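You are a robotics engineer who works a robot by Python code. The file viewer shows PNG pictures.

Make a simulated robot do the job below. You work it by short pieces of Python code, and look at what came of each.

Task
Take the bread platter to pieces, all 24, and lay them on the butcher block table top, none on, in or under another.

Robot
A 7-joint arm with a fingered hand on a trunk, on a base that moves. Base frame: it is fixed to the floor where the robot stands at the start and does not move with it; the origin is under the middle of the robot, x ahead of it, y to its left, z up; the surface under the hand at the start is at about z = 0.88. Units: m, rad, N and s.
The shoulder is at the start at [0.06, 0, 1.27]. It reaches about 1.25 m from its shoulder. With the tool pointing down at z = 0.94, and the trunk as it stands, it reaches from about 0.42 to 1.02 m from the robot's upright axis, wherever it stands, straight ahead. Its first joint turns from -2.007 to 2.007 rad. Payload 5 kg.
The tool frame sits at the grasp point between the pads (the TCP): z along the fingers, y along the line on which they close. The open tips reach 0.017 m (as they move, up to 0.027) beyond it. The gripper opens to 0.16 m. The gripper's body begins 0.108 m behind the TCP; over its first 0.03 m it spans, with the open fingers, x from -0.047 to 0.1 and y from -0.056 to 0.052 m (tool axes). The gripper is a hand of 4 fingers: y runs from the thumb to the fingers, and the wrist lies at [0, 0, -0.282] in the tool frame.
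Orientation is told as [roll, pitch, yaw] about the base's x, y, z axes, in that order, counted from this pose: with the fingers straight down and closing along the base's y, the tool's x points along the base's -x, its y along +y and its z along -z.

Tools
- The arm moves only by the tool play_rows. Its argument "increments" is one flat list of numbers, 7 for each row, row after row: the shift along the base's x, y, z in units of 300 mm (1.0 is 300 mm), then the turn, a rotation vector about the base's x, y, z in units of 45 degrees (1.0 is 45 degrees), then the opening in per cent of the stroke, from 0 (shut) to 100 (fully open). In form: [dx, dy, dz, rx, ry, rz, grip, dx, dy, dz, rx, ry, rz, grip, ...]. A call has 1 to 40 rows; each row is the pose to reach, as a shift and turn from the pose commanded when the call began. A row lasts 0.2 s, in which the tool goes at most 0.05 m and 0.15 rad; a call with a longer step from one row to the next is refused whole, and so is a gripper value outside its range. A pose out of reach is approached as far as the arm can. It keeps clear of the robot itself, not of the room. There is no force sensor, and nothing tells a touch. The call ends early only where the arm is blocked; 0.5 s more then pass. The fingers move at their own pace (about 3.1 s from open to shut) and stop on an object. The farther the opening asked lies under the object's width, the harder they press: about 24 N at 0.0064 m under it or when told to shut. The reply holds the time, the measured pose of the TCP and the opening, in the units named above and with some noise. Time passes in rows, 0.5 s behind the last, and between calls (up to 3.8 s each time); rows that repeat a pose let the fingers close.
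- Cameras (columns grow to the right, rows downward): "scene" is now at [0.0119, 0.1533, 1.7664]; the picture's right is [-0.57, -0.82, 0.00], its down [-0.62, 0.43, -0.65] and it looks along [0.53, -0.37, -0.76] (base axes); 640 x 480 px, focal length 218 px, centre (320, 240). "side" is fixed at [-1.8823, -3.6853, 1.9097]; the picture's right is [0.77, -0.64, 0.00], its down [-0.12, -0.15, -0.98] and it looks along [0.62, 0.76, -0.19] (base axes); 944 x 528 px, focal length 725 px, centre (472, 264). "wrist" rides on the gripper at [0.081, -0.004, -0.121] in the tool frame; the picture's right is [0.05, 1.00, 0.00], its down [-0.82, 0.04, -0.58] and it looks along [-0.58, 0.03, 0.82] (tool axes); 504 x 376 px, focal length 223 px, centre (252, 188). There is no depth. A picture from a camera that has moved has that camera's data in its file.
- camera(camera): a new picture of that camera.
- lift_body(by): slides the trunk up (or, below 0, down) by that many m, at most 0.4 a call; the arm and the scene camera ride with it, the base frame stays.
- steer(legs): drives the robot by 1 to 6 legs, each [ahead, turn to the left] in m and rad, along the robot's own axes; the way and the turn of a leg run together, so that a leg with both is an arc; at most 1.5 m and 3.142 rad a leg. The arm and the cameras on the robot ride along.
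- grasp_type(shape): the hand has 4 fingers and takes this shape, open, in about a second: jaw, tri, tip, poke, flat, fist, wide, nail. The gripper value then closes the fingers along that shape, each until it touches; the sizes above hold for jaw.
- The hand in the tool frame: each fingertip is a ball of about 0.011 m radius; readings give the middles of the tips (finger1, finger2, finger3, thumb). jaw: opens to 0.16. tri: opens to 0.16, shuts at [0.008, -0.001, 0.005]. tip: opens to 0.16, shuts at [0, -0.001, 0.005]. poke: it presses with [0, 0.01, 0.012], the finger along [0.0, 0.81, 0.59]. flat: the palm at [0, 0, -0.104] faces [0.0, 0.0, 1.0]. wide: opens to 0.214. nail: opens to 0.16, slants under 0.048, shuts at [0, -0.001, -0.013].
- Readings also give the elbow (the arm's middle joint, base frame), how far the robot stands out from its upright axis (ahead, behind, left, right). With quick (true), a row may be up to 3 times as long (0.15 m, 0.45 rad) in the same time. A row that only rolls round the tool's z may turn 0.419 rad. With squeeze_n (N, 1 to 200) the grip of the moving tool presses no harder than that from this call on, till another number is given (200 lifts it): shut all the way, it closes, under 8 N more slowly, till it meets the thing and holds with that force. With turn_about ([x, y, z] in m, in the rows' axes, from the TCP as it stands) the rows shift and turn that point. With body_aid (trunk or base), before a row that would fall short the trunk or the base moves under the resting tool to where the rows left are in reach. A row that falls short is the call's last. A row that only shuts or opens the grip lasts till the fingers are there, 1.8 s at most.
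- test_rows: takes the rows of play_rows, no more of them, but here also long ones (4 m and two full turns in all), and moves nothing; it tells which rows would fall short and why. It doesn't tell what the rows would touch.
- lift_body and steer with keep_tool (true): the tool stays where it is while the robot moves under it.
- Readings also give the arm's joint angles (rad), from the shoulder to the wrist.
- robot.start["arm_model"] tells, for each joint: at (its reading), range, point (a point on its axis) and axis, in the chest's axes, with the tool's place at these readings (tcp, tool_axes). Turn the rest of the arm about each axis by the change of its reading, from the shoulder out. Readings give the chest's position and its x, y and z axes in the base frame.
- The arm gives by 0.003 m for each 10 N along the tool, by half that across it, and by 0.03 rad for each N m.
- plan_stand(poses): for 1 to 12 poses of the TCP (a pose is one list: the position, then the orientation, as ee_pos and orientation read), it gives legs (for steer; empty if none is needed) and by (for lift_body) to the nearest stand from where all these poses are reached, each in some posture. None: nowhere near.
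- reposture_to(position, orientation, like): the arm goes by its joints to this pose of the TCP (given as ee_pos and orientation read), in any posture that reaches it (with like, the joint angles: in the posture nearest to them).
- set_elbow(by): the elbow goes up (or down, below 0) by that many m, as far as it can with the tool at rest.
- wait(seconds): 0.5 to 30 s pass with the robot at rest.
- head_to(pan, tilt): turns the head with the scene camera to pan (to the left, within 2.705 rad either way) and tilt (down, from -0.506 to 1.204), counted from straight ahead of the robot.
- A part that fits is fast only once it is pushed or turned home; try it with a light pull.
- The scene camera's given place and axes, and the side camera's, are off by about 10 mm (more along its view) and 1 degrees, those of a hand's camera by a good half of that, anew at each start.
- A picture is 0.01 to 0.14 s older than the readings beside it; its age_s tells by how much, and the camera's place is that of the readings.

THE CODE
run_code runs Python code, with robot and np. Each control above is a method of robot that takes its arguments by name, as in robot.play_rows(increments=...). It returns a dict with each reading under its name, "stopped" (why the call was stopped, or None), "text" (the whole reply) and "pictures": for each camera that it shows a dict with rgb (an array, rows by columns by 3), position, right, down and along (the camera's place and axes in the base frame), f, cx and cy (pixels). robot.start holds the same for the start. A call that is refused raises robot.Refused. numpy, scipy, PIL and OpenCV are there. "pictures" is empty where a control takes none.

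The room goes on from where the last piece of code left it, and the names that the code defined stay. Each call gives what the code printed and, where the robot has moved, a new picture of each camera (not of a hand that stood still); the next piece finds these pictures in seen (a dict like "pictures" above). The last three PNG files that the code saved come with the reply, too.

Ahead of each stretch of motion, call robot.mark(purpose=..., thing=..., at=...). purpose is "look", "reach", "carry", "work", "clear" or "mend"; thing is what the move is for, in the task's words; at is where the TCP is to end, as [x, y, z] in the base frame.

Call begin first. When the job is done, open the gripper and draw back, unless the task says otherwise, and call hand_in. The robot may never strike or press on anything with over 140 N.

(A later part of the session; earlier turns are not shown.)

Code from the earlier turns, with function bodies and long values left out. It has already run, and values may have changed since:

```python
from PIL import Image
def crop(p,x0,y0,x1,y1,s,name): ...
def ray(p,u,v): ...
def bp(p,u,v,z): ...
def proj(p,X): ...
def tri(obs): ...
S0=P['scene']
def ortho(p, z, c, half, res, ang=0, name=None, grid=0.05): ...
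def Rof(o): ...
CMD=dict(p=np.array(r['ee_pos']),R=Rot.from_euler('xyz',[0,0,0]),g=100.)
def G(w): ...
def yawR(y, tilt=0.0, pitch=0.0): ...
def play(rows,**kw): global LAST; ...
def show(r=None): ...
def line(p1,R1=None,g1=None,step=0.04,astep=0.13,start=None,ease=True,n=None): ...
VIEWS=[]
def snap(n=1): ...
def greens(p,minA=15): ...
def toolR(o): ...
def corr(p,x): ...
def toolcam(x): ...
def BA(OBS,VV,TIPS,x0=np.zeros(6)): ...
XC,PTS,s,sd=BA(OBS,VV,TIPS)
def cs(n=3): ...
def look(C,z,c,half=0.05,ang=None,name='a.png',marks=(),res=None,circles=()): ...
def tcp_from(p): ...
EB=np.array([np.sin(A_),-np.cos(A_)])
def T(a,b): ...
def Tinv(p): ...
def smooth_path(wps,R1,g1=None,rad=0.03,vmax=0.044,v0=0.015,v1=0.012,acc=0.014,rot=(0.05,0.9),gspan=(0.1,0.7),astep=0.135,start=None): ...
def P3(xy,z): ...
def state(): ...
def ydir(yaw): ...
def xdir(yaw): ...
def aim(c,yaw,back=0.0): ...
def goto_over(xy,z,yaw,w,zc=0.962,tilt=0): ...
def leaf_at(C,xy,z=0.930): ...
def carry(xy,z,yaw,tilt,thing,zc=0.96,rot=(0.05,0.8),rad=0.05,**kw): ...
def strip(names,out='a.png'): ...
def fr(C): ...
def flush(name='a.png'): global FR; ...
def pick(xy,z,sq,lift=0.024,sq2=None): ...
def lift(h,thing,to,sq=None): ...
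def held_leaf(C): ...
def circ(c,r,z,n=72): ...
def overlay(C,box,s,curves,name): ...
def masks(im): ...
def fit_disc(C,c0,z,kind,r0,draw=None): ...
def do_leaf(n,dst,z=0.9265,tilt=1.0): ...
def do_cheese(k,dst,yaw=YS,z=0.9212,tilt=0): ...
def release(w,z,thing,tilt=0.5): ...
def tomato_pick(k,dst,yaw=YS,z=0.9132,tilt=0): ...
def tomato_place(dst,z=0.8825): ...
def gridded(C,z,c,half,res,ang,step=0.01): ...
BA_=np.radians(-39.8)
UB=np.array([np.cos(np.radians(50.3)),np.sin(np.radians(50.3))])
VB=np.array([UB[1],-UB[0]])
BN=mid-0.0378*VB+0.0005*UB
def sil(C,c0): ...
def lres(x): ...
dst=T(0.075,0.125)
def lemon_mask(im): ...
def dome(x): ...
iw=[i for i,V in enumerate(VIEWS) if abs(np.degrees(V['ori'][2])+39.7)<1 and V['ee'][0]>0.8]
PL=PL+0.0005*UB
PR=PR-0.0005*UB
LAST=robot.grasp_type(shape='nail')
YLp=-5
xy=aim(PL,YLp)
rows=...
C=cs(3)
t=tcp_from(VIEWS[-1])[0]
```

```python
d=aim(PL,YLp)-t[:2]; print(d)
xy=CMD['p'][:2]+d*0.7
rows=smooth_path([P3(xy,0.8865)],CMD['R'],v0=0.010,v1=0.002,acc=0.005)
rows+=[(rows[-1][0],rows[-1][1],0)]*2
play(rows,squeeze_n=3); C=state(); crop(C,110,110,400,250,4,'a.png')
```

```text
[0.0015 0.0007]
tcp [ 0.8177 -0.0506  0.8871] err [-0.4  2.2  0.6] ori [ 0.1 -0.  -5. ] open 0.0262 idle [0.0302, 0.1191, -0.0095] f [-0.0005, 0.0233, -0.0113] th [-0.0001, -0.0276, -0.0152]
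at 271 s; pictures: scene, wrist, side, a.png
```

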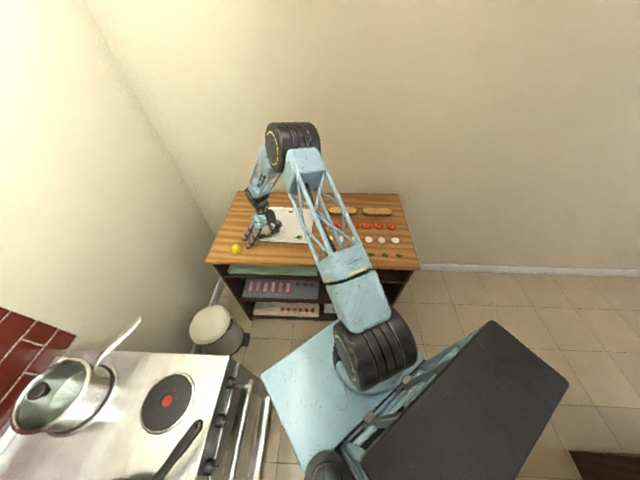

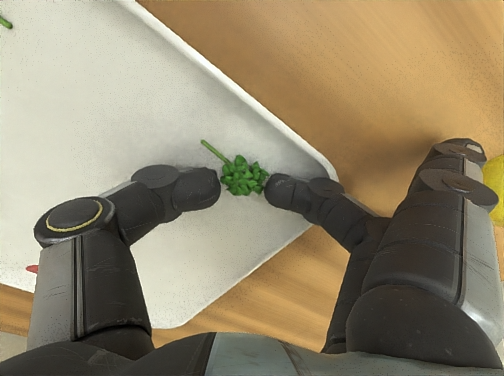

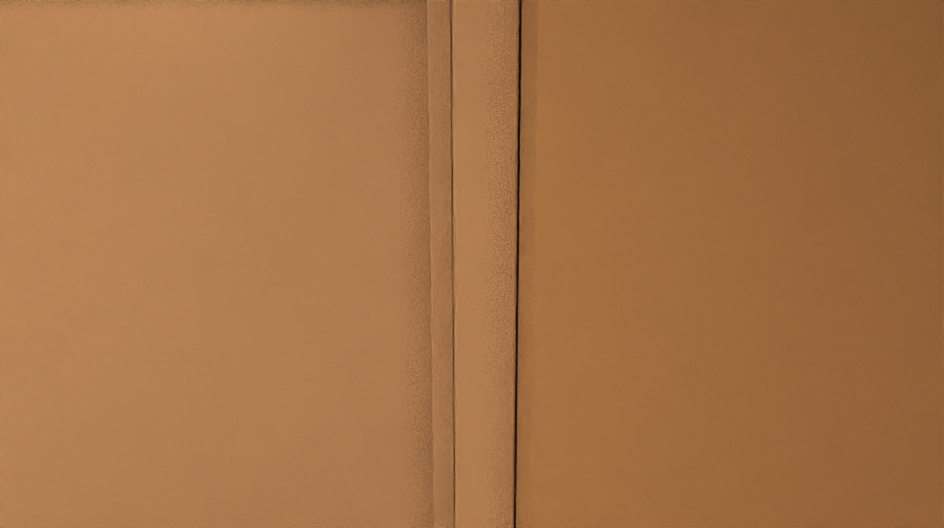

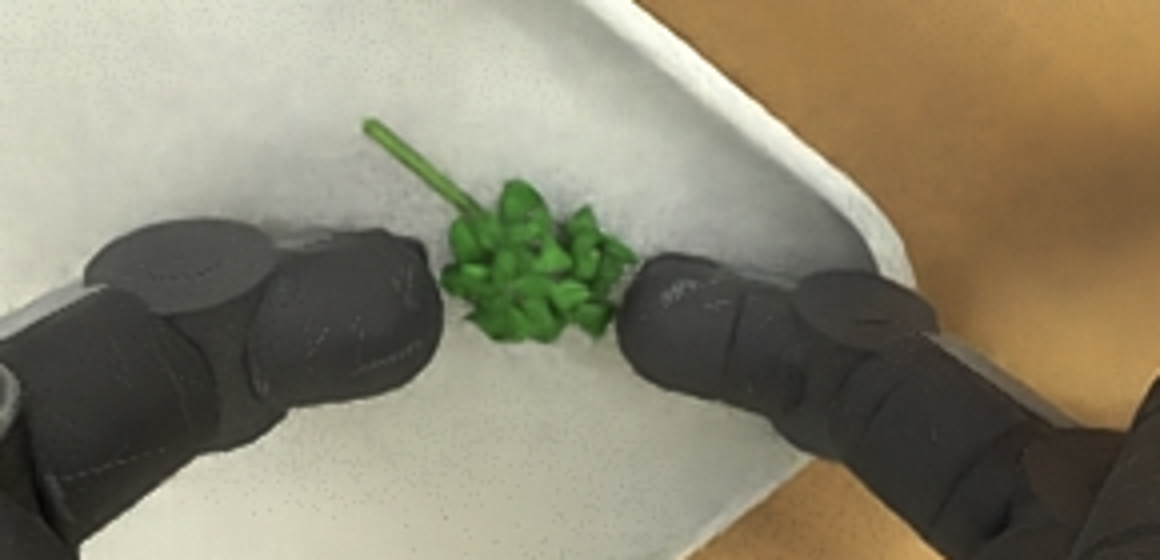

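```python
for k in range(3):
    o=LAST['opening']; LAST=robot.wait(seconds=0.5); print(LAST['opening'],LAST['fingertips'])
    if abs(LAST['opening']-o)<0.0012: break
C=state(); fr(C)
dst=T(0.16,0.125)
C=lift(0.016,"parsley sprig",[*dst,0.881],2.5); flush()
```

```text
0.0256 [[0.03, 0.1125, -0.0044], [-0.0002, 0.0215, -0.012], [-0.0298, 0.1131, -0.005], [-0.0001, -0.0276, -0.0152]]
tcp [ 0.8177 -0.0507  0.8872] err [-0.4  2.1  0.7] ori [ 0.2 -0.  -5. ] open 0.0256 idle [0.03, 0.1125, -0.0044] f [-0.0002, 0.0215, -0.012] th [-0.0001, -0.0276, -0.0152]
tcp [ 0.8168 -0.0529  0.9025] err [-1.3 -0.1  0. ] ori [ 0.1 -0.1 -4.9] open 0.0237 idle [0.03, 0.1125, -0.0044] f [-0.0001, 0.0211, -0.0118] th [0.0005, -0.0255, -0.0148]
at 272 s; pictures: scene, wrist, side, a.png
```

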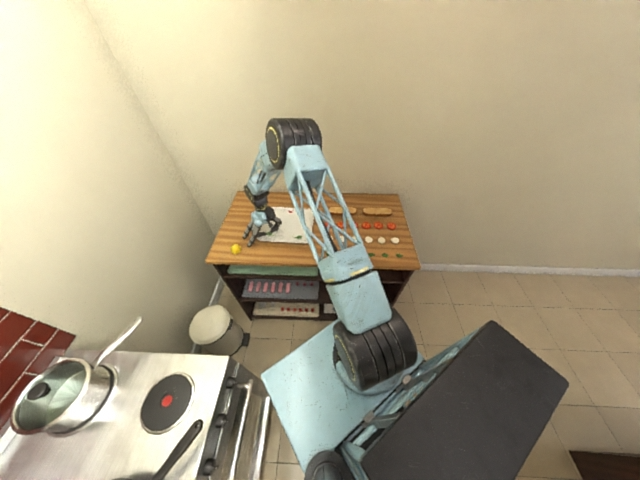

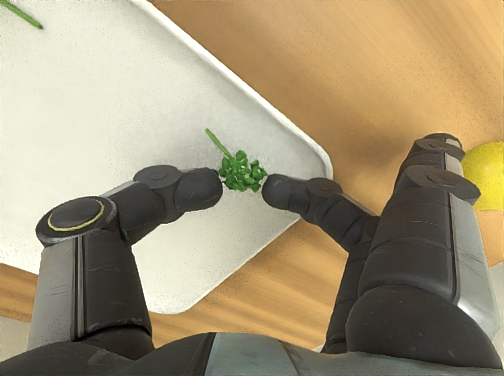

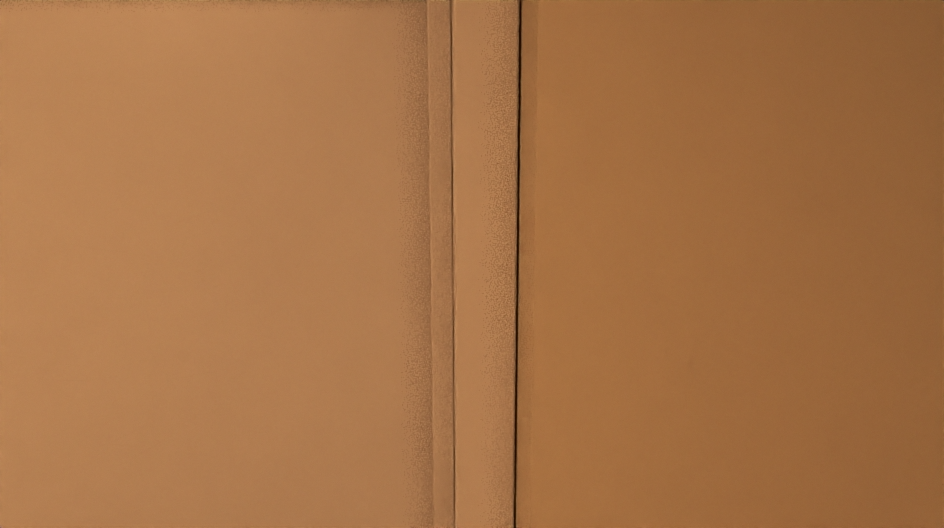

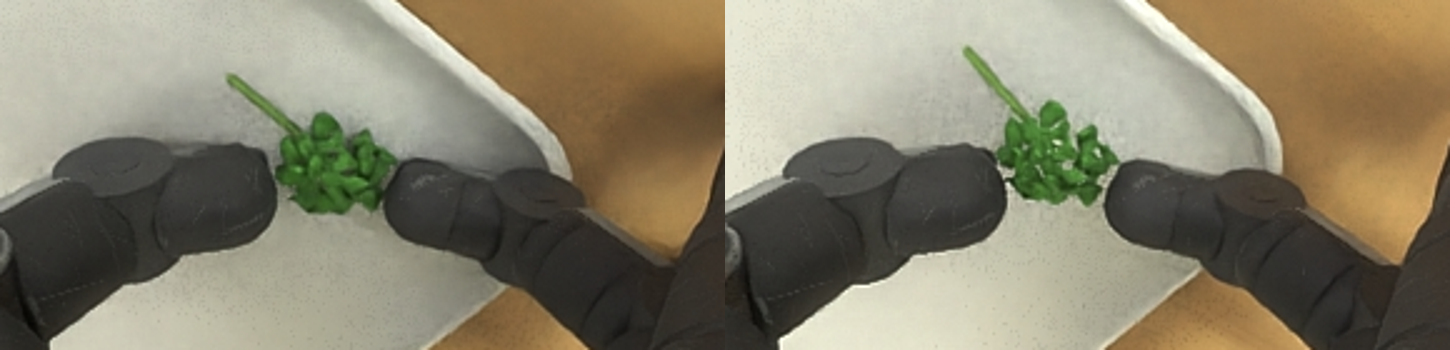

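```python
rows=smooth_path([P3(CMD['p'],0.928),P3(dst,0.928),P3(dst,0.8815)],yawR(-37.3,3),rad=0.025,vmax=0.03,v0=0.008,v1=0.003,acc=0.007,rot=(0.05,0.8)); print(len(rows))
play(rows); C=state(); fr(C)
release(0.038,0.8805,"parsley sprig",tilt=1.5); C=state(); fr(C); flush()
```

```text
10
tcp [0.8973 0.073  0.8807] err [-0.3  0.4 -0.8] ori [  3.2  -0.1 -37. ] open 0.0222 idle [0.0305, 0.114, -0.0061] f [-0.0001, 0.0211, -0.0118] th [-0.0001, -0.0249, -0.0142]
tcp [0.8977 0.0724 0.88  ] err [ 0.2 -0.2 -0.5] ori [  1.6  -0.1 -37.1] open 0.0378 idle [0.0298, 0.1203, -0.012] f [-0.0001, 0.0305, -0.0113] th [-0.0005, -0.0314, -0.0136]
at 277 s; pictures: scene, wrist, side, a.png
```

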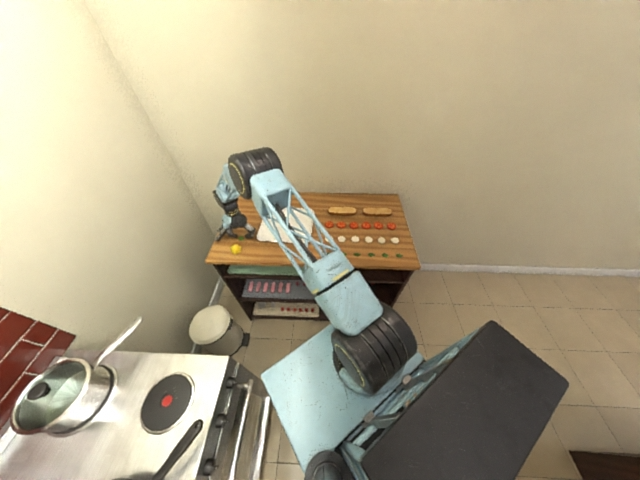

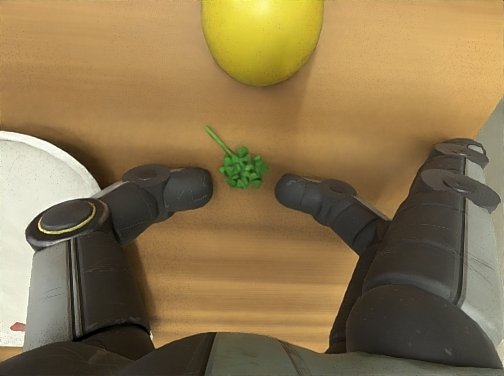

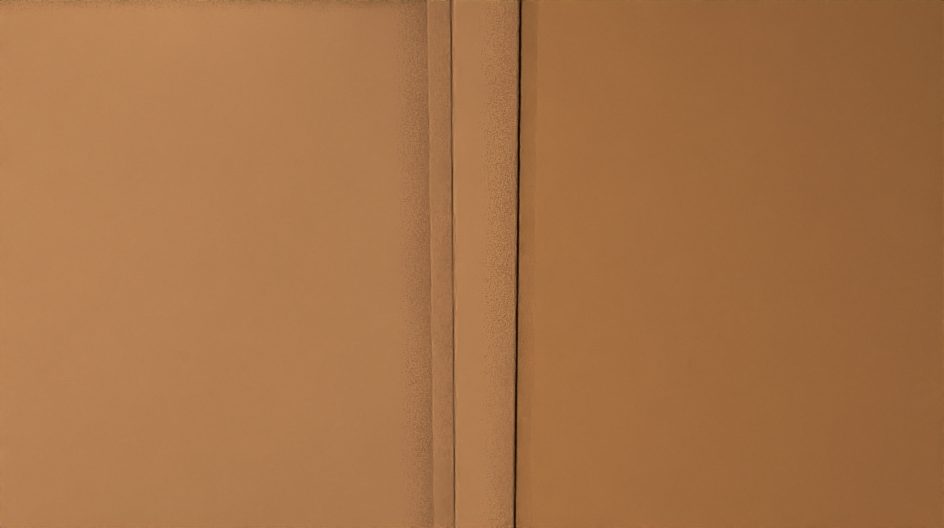

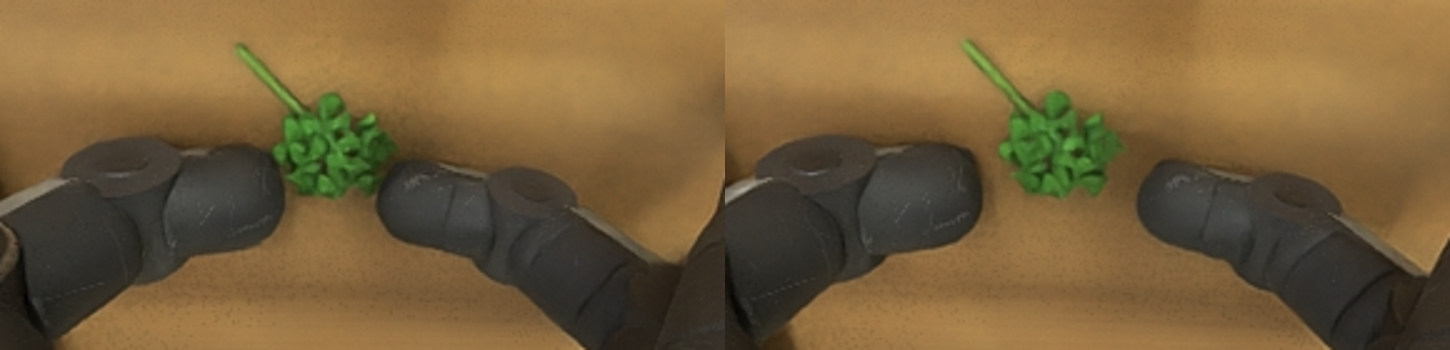

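```python
YR=-75
xy=aim(PR,YR)
robot.mark(purpose="reach",thing="parsley sprig",at=[*xy,0.887])
goto_over(xy,0.905,YR,0.035,zc=0.935,tilt=1.2); C=state()
C=cs(3); t=tcp_from(VIEWS[-1])[0]
look(C,0.890,PR,half=0.07,marks=[t],circles=[(PR,0.015)],name='b.png');
```

```text
tcp [ 0.713  -0.1821  0.9045] err [ 1.6  0.6 -0.5] ori [  1.4  -0.2 -75. ] open 0.0347 idle [0.03, 0.1252, -0.0156] f [0.0, 0.0279, -0.0111] th [0.0001, -0.0307, -0.0129]
at 279 s; pictures: scene, wrist, side, b.png
```

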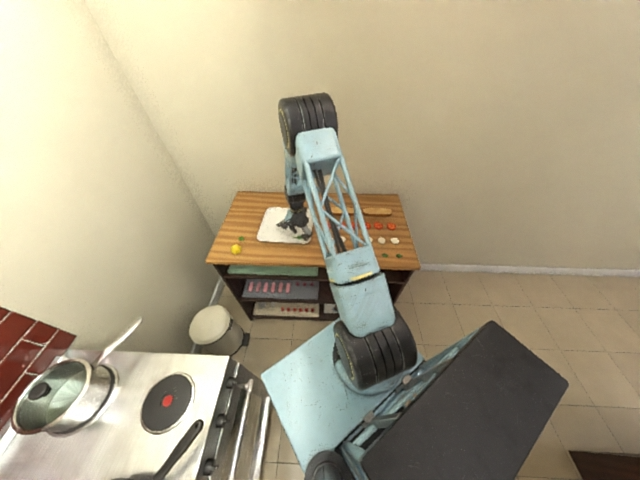

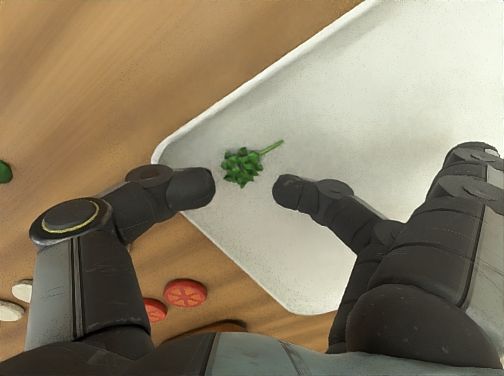

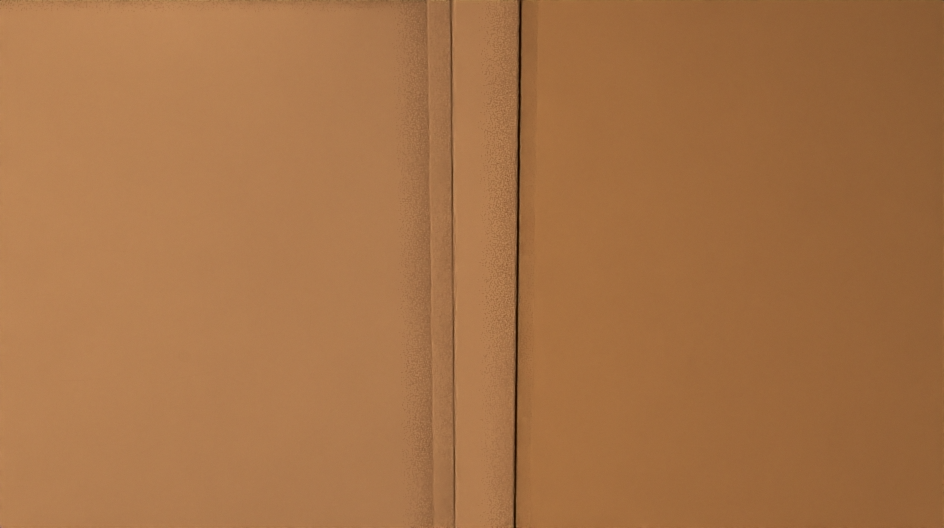

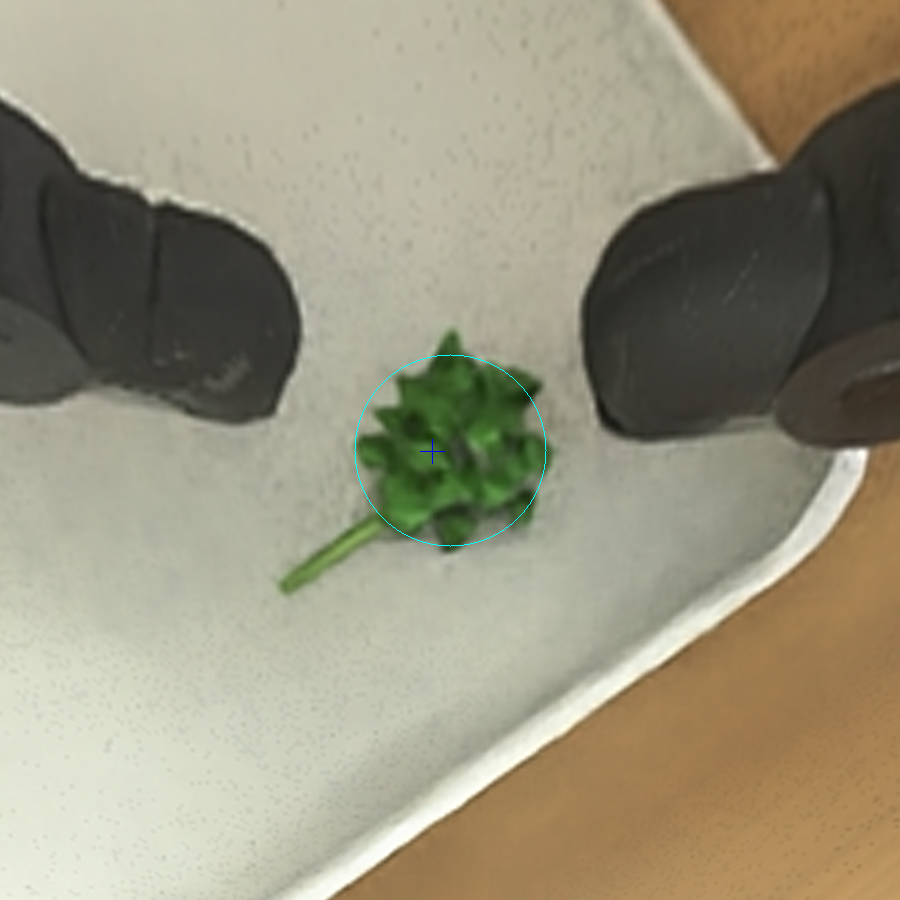

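```python
d=aim(PR,YR,0.001)-t[:2]; print(d)
xy=CMD['p'][:2]+d
rows=smooth_path([P3(xy,0.8875)],CMD['R'],v0=0.008,v1=0.002,acc=0.005)
rows+=[(rows[-1][0],rows[-1][1],0)]*3
play(rows,squeeze_n=3); C=state(); fr(C)
dst=T(0.24,0.125)
if LAST['opening']<0.028:
    C=lift(0.016,"parsley sprig",[*dst,0.881],2.5)
flush()
```

```text
[-0.0018  0.0004]
tcp [ 0.7111 -0.1813  0.8874] err [ 1.5  1.  -0.1] ori [  1.8  -0.1 -75. ] open 0.0264 idle [0.0291, 0.1141, -0.0062] f [0.0003, 0.0214, -0.0125] th [0.0002, -0.0267, -0.0143]
tcp [ 0.7108 -0.1806  0.9023] err [ 1.3  1.7 -1.2] ori [  1.3  -0.2 -75. ] open 0.0254 idle [0.0291, 0.1141, -0.0062] f [0.0003, 0.0214, -0.0125] th [0.0002, -0.0267, -0.0143]
at 283 s; pictures: scene, wrist, side, a.png
```

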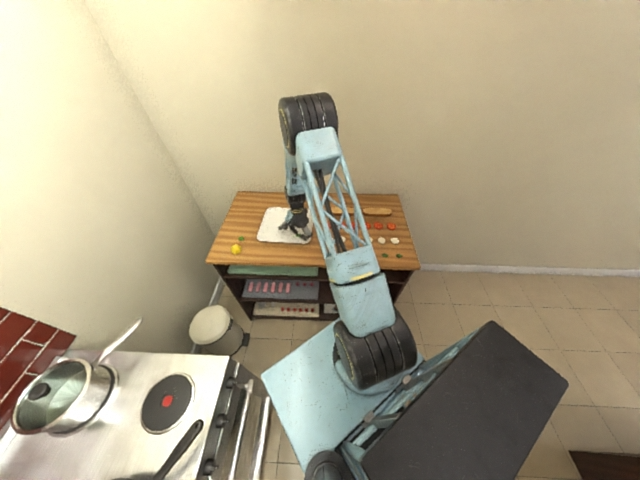

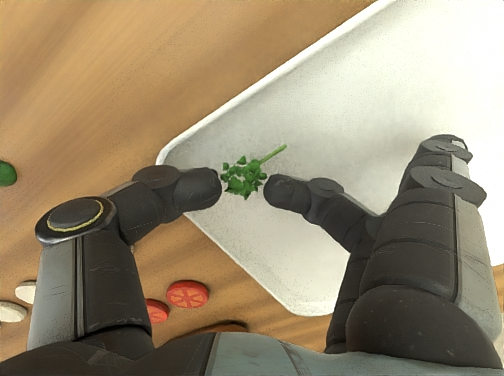

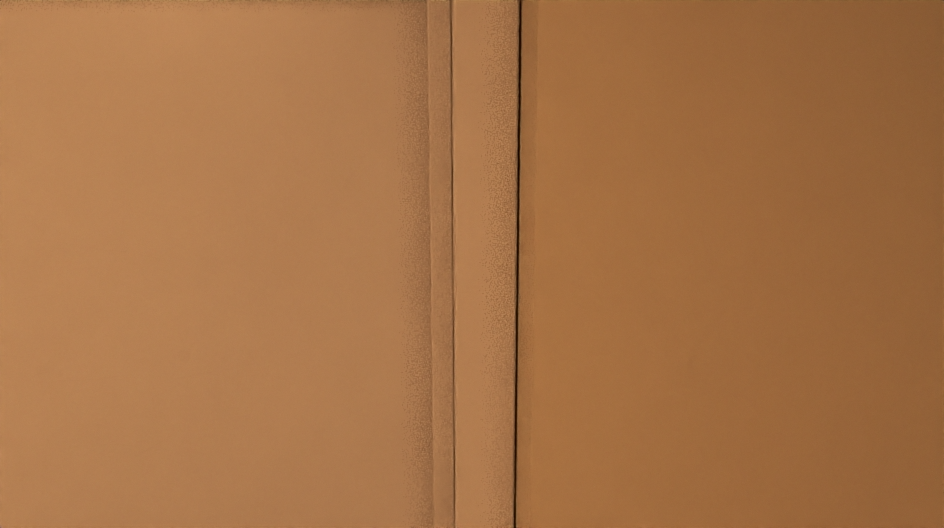

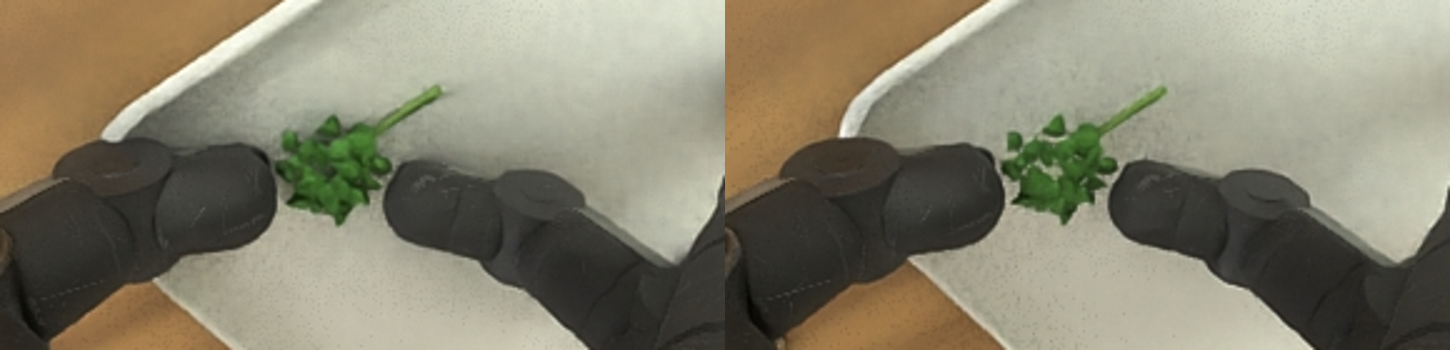

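```python
rows=smooth_path([P3(CMD['p'],0.928),P3(dst,0.928),P3(dst,0.8818)],yawR(-37.3,3),rad=0.03,vmax=0.038,v0=0.008,v1=0.003,acc=0.008,rot=(0.05,0.8)); print(len(rows))
play(rows); C=state(); fr(C)
release(0.038,0.8808,"parsley sprig",tilt=1.5); C=state(); fr(C); flush()
ims=[]
for i in (54,55,84,85,86,112):
    Cc=corr(VIEWS[i],XC); u,v=proj(Cc,[0.9155,-0.2435,0.886]); x0=int(u-30);y0=int(v-30)
    ims.append(np.array(Image.fromarray(Cc['rgb'][y0:y0+60,x0:x0+60]).resize((420,420),Image.LANCZOS)))
Image.fromarray(np.vstack([np.hstack(ims[:3]),np.hstack(ims[3:])])).save('b.png')
```

```text
14
tcp [0.9607 0.0244 0.8819] err [-0.4  0.3  0.1] ori [  3.2  -0.  -37.2] open 0.0 idle [0.0299, 0.1149, -0.0071] f [0.0003, 0.0067, -0.0122] th [0.0001, -0.0127, -0.0145]
tcp [0.9595 0.0232 0.8821] err [-1.7 -0.9  1.3] ori [  1.7  -0.1 -37.2] open 0.038 idle [0.0298, 0.1245, -0.0145] f [-0.0002, 0.0291, -0.0121] th [0.0001, -0.0325, -0.0143]
at 288 s; pictures: scene, wrist, side, a.png, b.png
```

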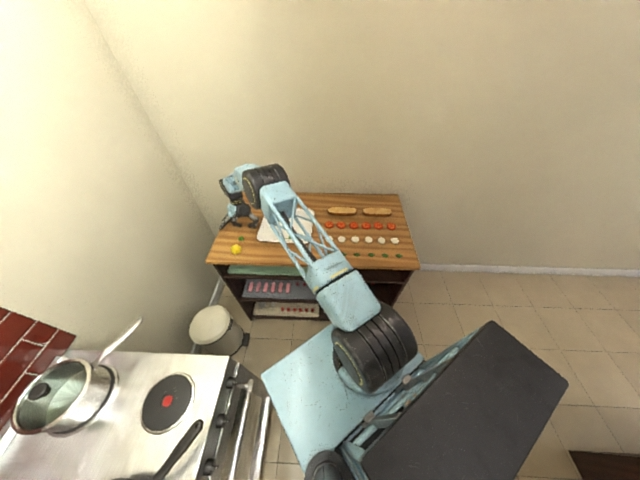

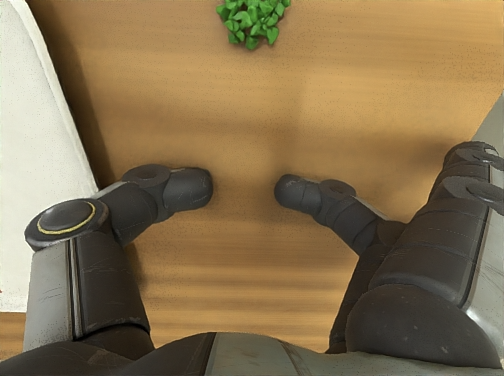

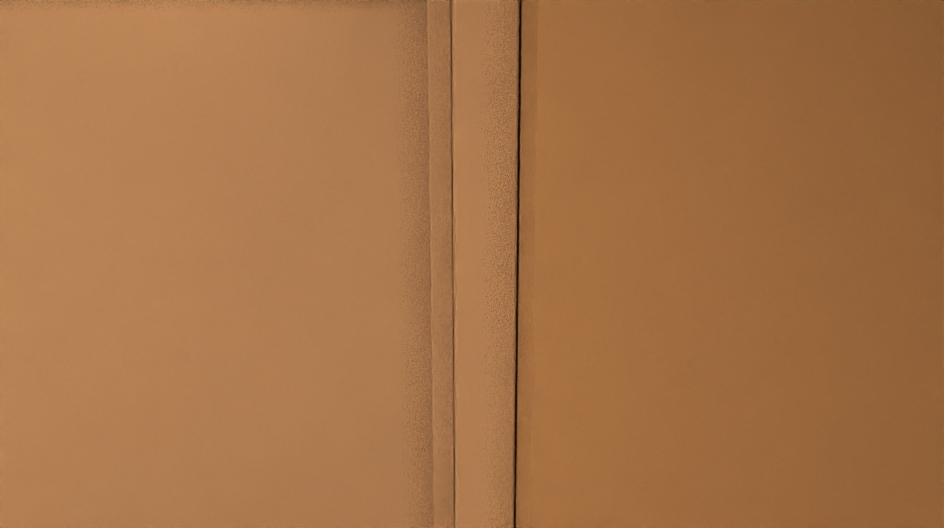

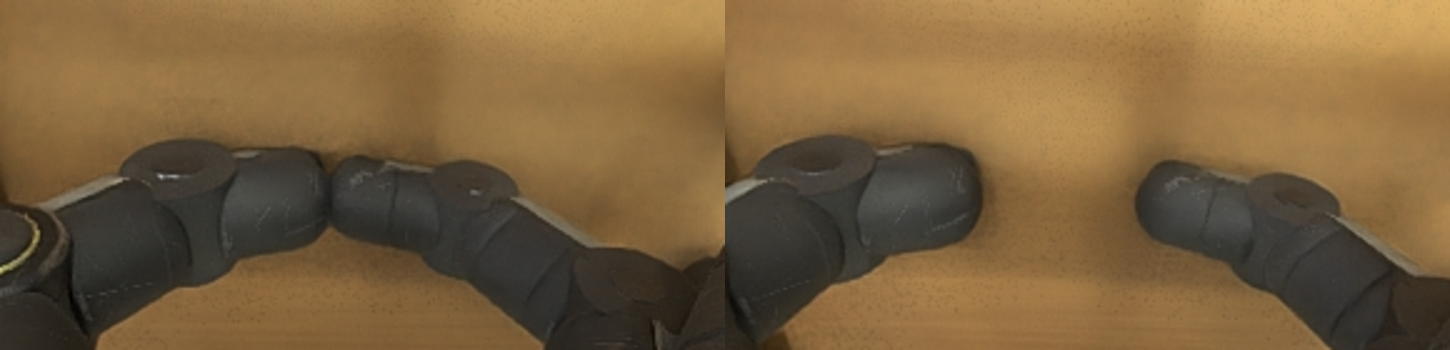

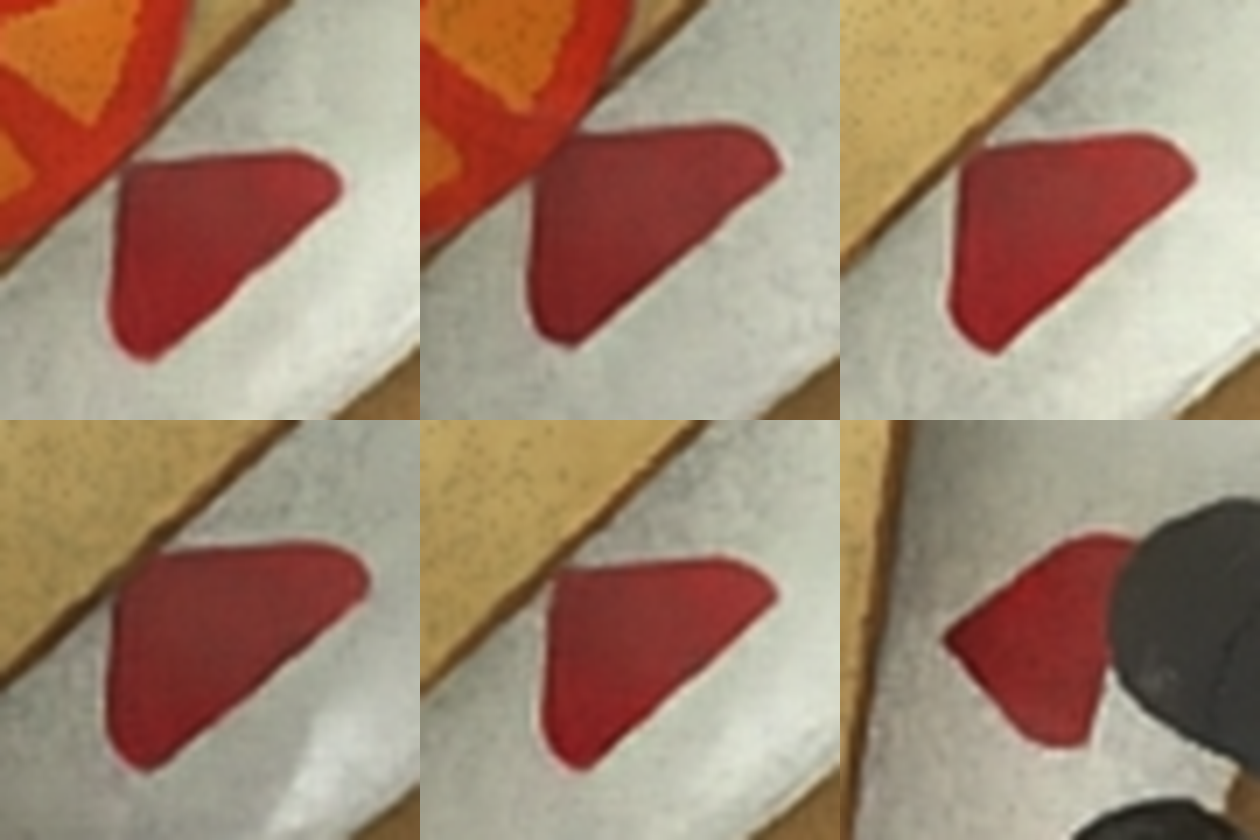

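```python
ps=[robot.camera(camera='scene')['pictures']['scene'] for i in range(4)]
S=dict(ps[0]); S['rgb']=np.mean([q['rgb'] for q in ps],0).astype(np.uint8)
crop(S,200,180,350,275,8,'a.png')
C=cs(3); crop(C,0,0,504,376,2,'b.png')
```

```text
at 288 s; pictures: a.png, b.png
```

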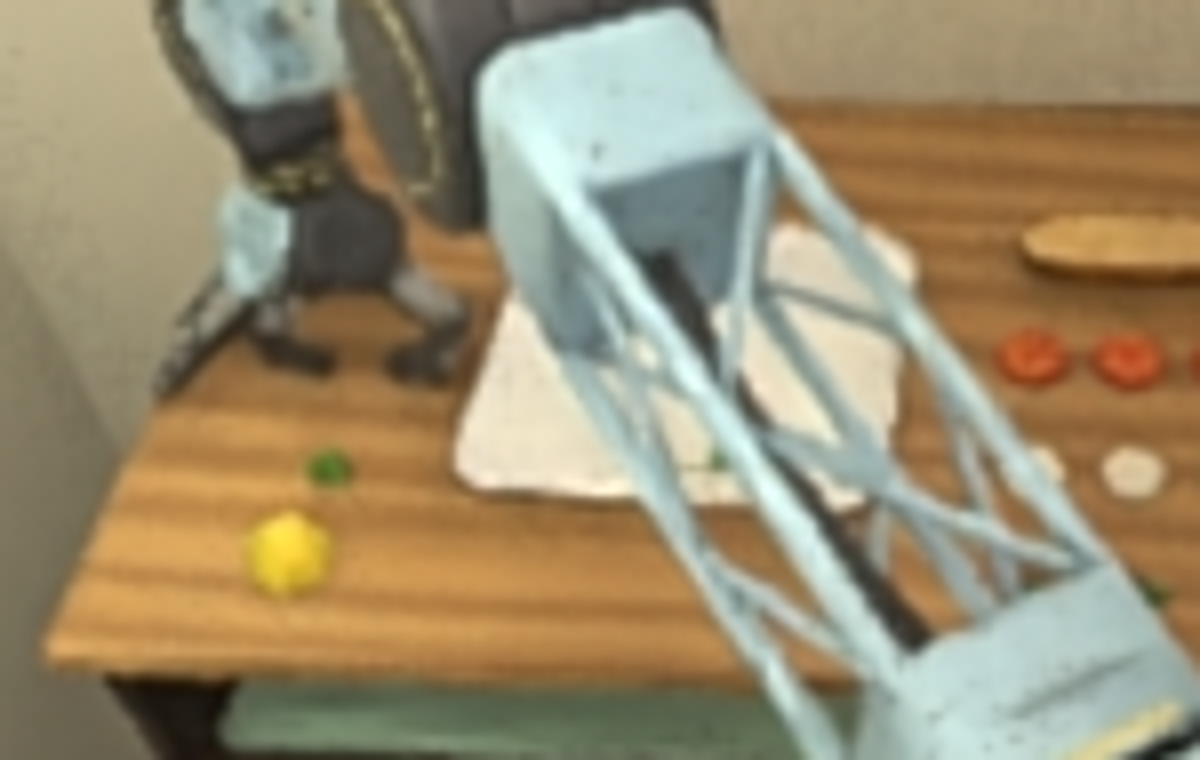

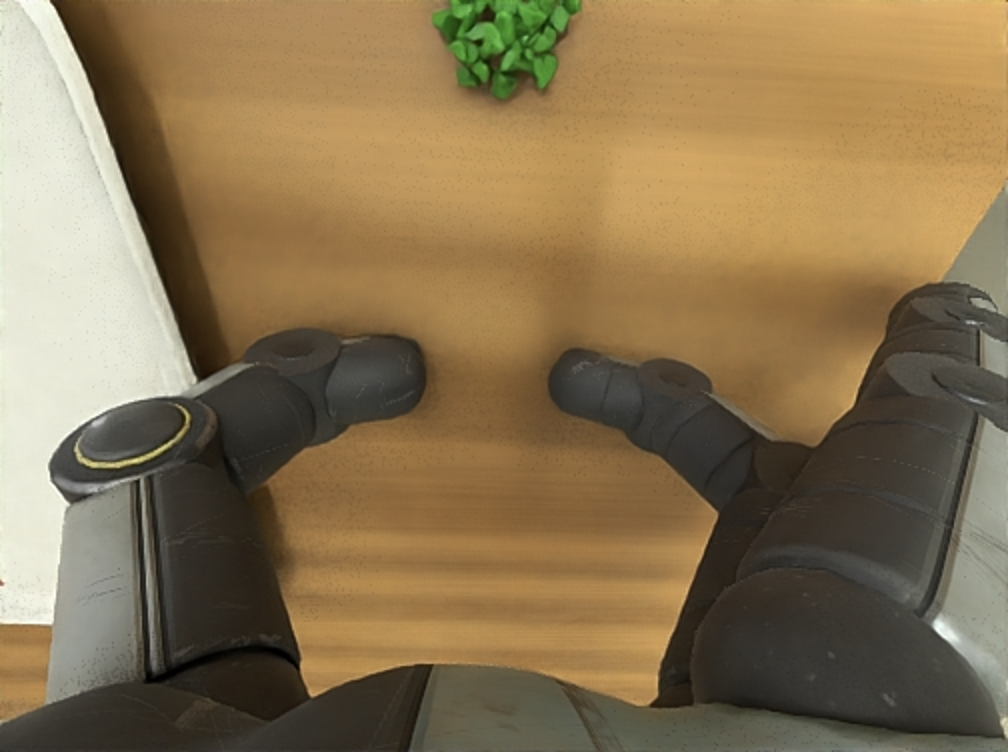

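```python
est=PR+(bp(S,291.5,237.5,0.89)-bp(S0,299.4,237.4,0.89))[:2]; print(est)
robot.mark(purpose="mend",thing="parsley sprig",at=[*est,0.887])
goto_over(est,0.925,-60,0.036,zc=0.935,tilt=1.0); C=state()
C=cs(3); t=tcp_from(VIEWS[-1])[0]
look(C,0.890,est,half=0.09,marks=[t],name='b.png');
```

```text
[ 0.7334 -0.1481]
tcp [ 0.7351 -0.1458  0.926 ] err [1.7 2.3 1. ] ori [  1.1   0.1 -59.8] open 0.0367 idle [0.0298, 0.1245, -0.0145] f [0.0001, 0.0278, -0.0126] th [0.0002, -0.0311, -0.0136]
at 290 s; pictures: scene, wrist, side, b.png
```

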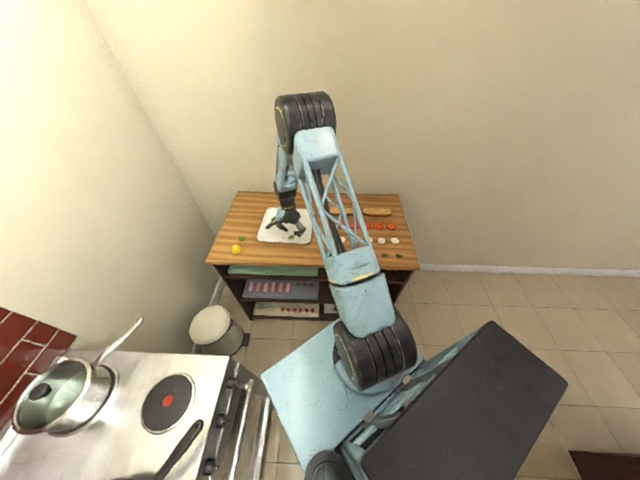

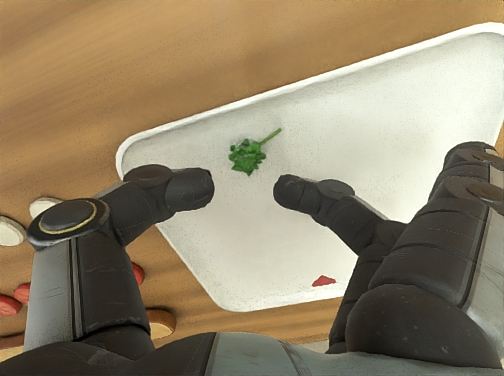

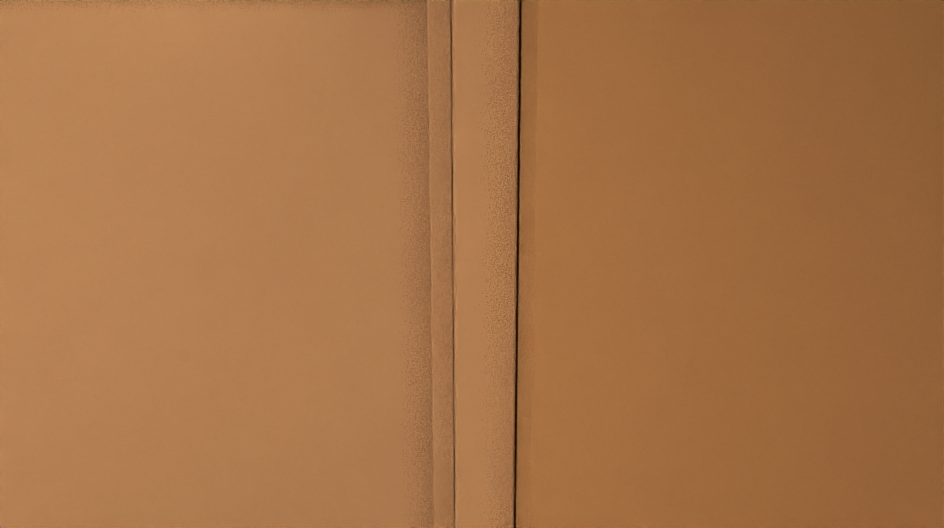

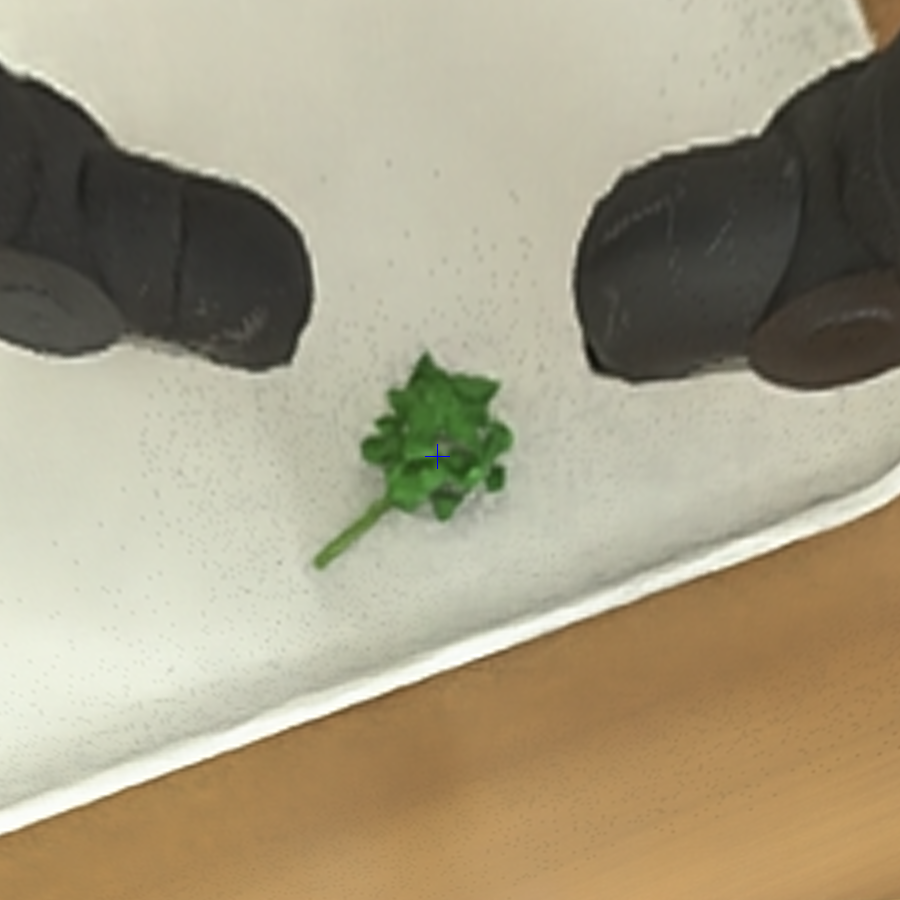

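```python
c=est+0.002*xdir(-60)+0.0026*ydir(-60)
YR=-76
xy=aim(c,YR,0.0005)-np.array([0.0012,0.0014]); print(c,xy)
robot.mark(purpose="mend",thing="parsley sprig",at=[*xy,0.886])
rows=smooth_path([P3(xy,0.905),P3(xy,0.8862)],yawR(YR,1.0),G(0.031),rad=0.01,v0=0.010,v1=0.002,acc=0.005,rot=(0,0.7),gspan=(0,0.4))
play(rows); C=state(); t=tcp_from(VIEWS[-1])[0]
look(C,0.889,c,half=0.07,marks=[t],circles=[(c,0.015)],name='b.png');
```

```text
[ 0.7366 -0.1485] [ 0.7365 -0.1492]
tcp [ 0.7371 -0.1494  0.8865] err [ 0.6 -0.2  0.3] ori [  1.  -0. -76.] open 0.032 idle [0.0293, 0.1254, -0.0152] f [-0.0003, 0.0255, -0.0119] th [0.0008, -0.0299, -0.0149]
at 291 s; pictures: scene, wrist, side, b.png
```

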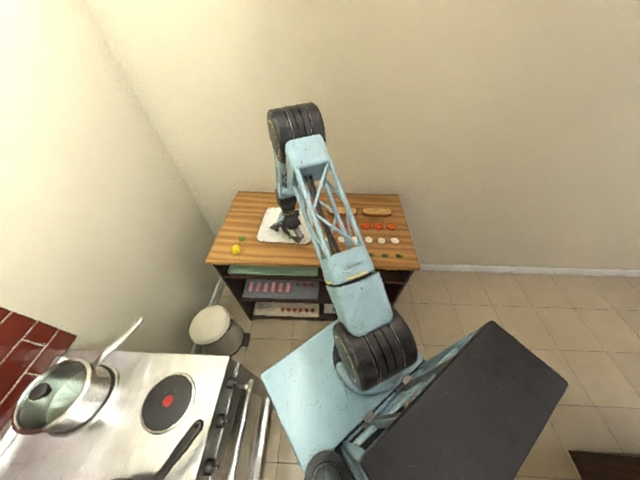

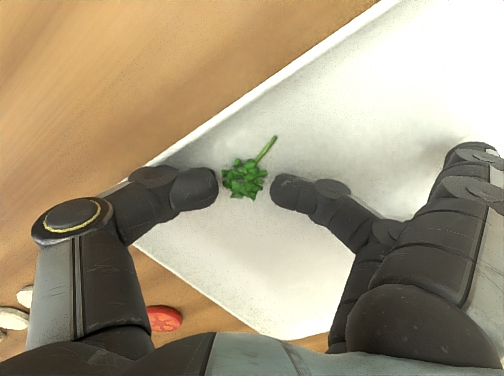

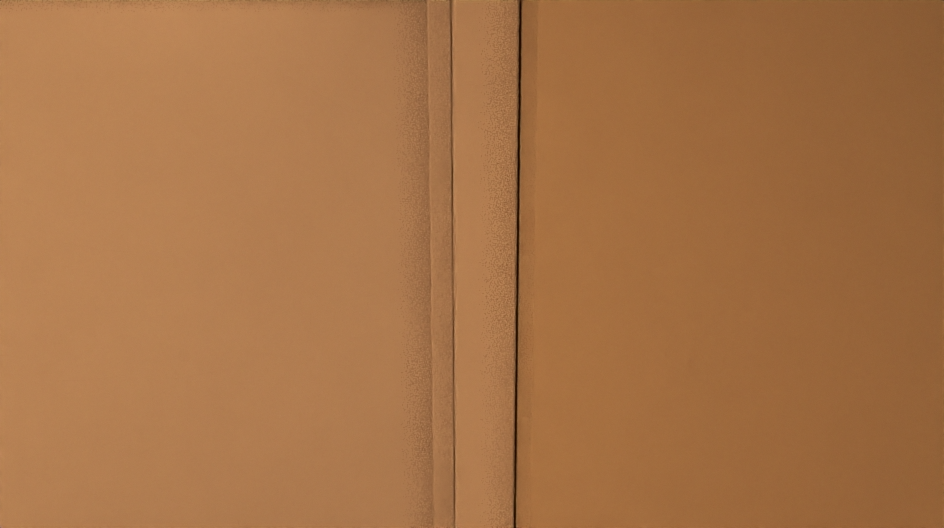

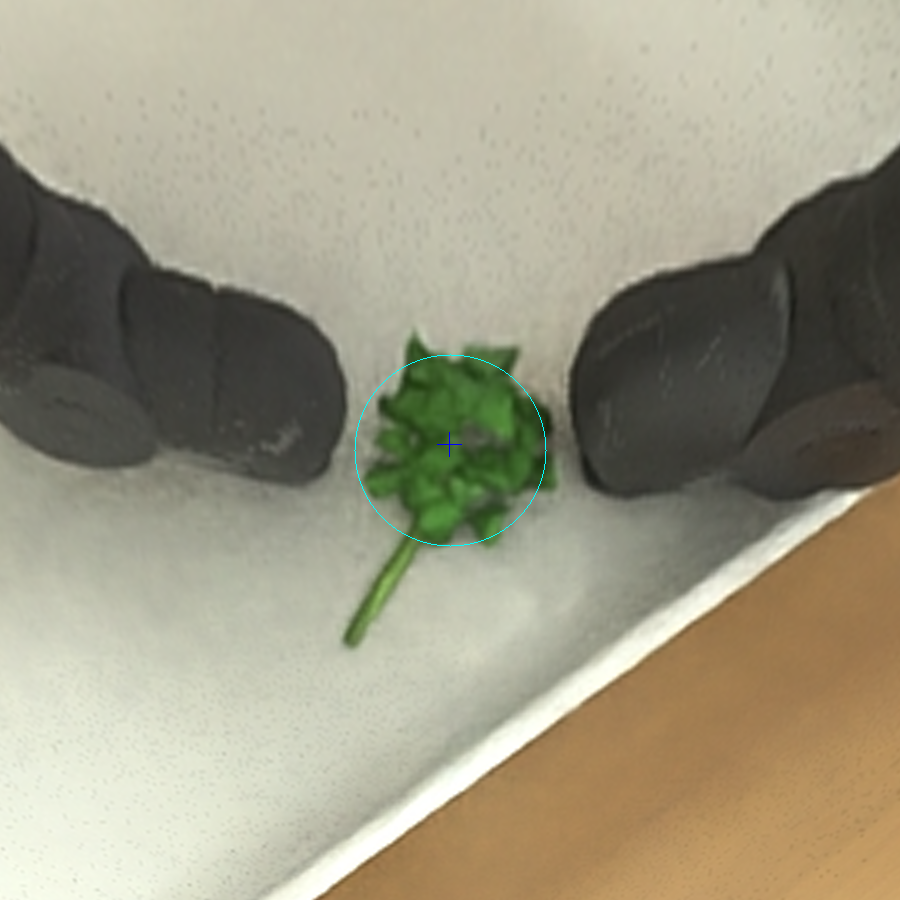

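```python
play([(P3(CMD['p'],0.8858),CMD['R'],CMD['g'])]+[(P3(CMD['p'],0.8858),CMD['R'],0)]*4,squeeze_n=3.5); C=state(); fr(C)
C=lift(0.016,"parsley sprig",[*dst,0.881]); flush()
```

```text
tcp [ 0.738  -0.1485  0.8865] err [1.5 0.6 0.7] ori [  1.6  -0.  -75.9] open 0.0244 idle [0.0305, 0.1122, -0.0051] f [-0.0004, 0.022, -0.0116] th [-0.0007, -0.025, -0.0138]
tcp [ 0.737  -0.1493  0.9033] err [ 0.5 -0.1  1.5] ori [  1.2   0.  -75.9] open 0.0232 idle [0.0303, 0.1078, -0.003] f [0.0001, 0.021, -0.0116] th [0.0006, -0.0247, -0.0154]
at 294 s; pictures: scene, wrist, side, a.png
```

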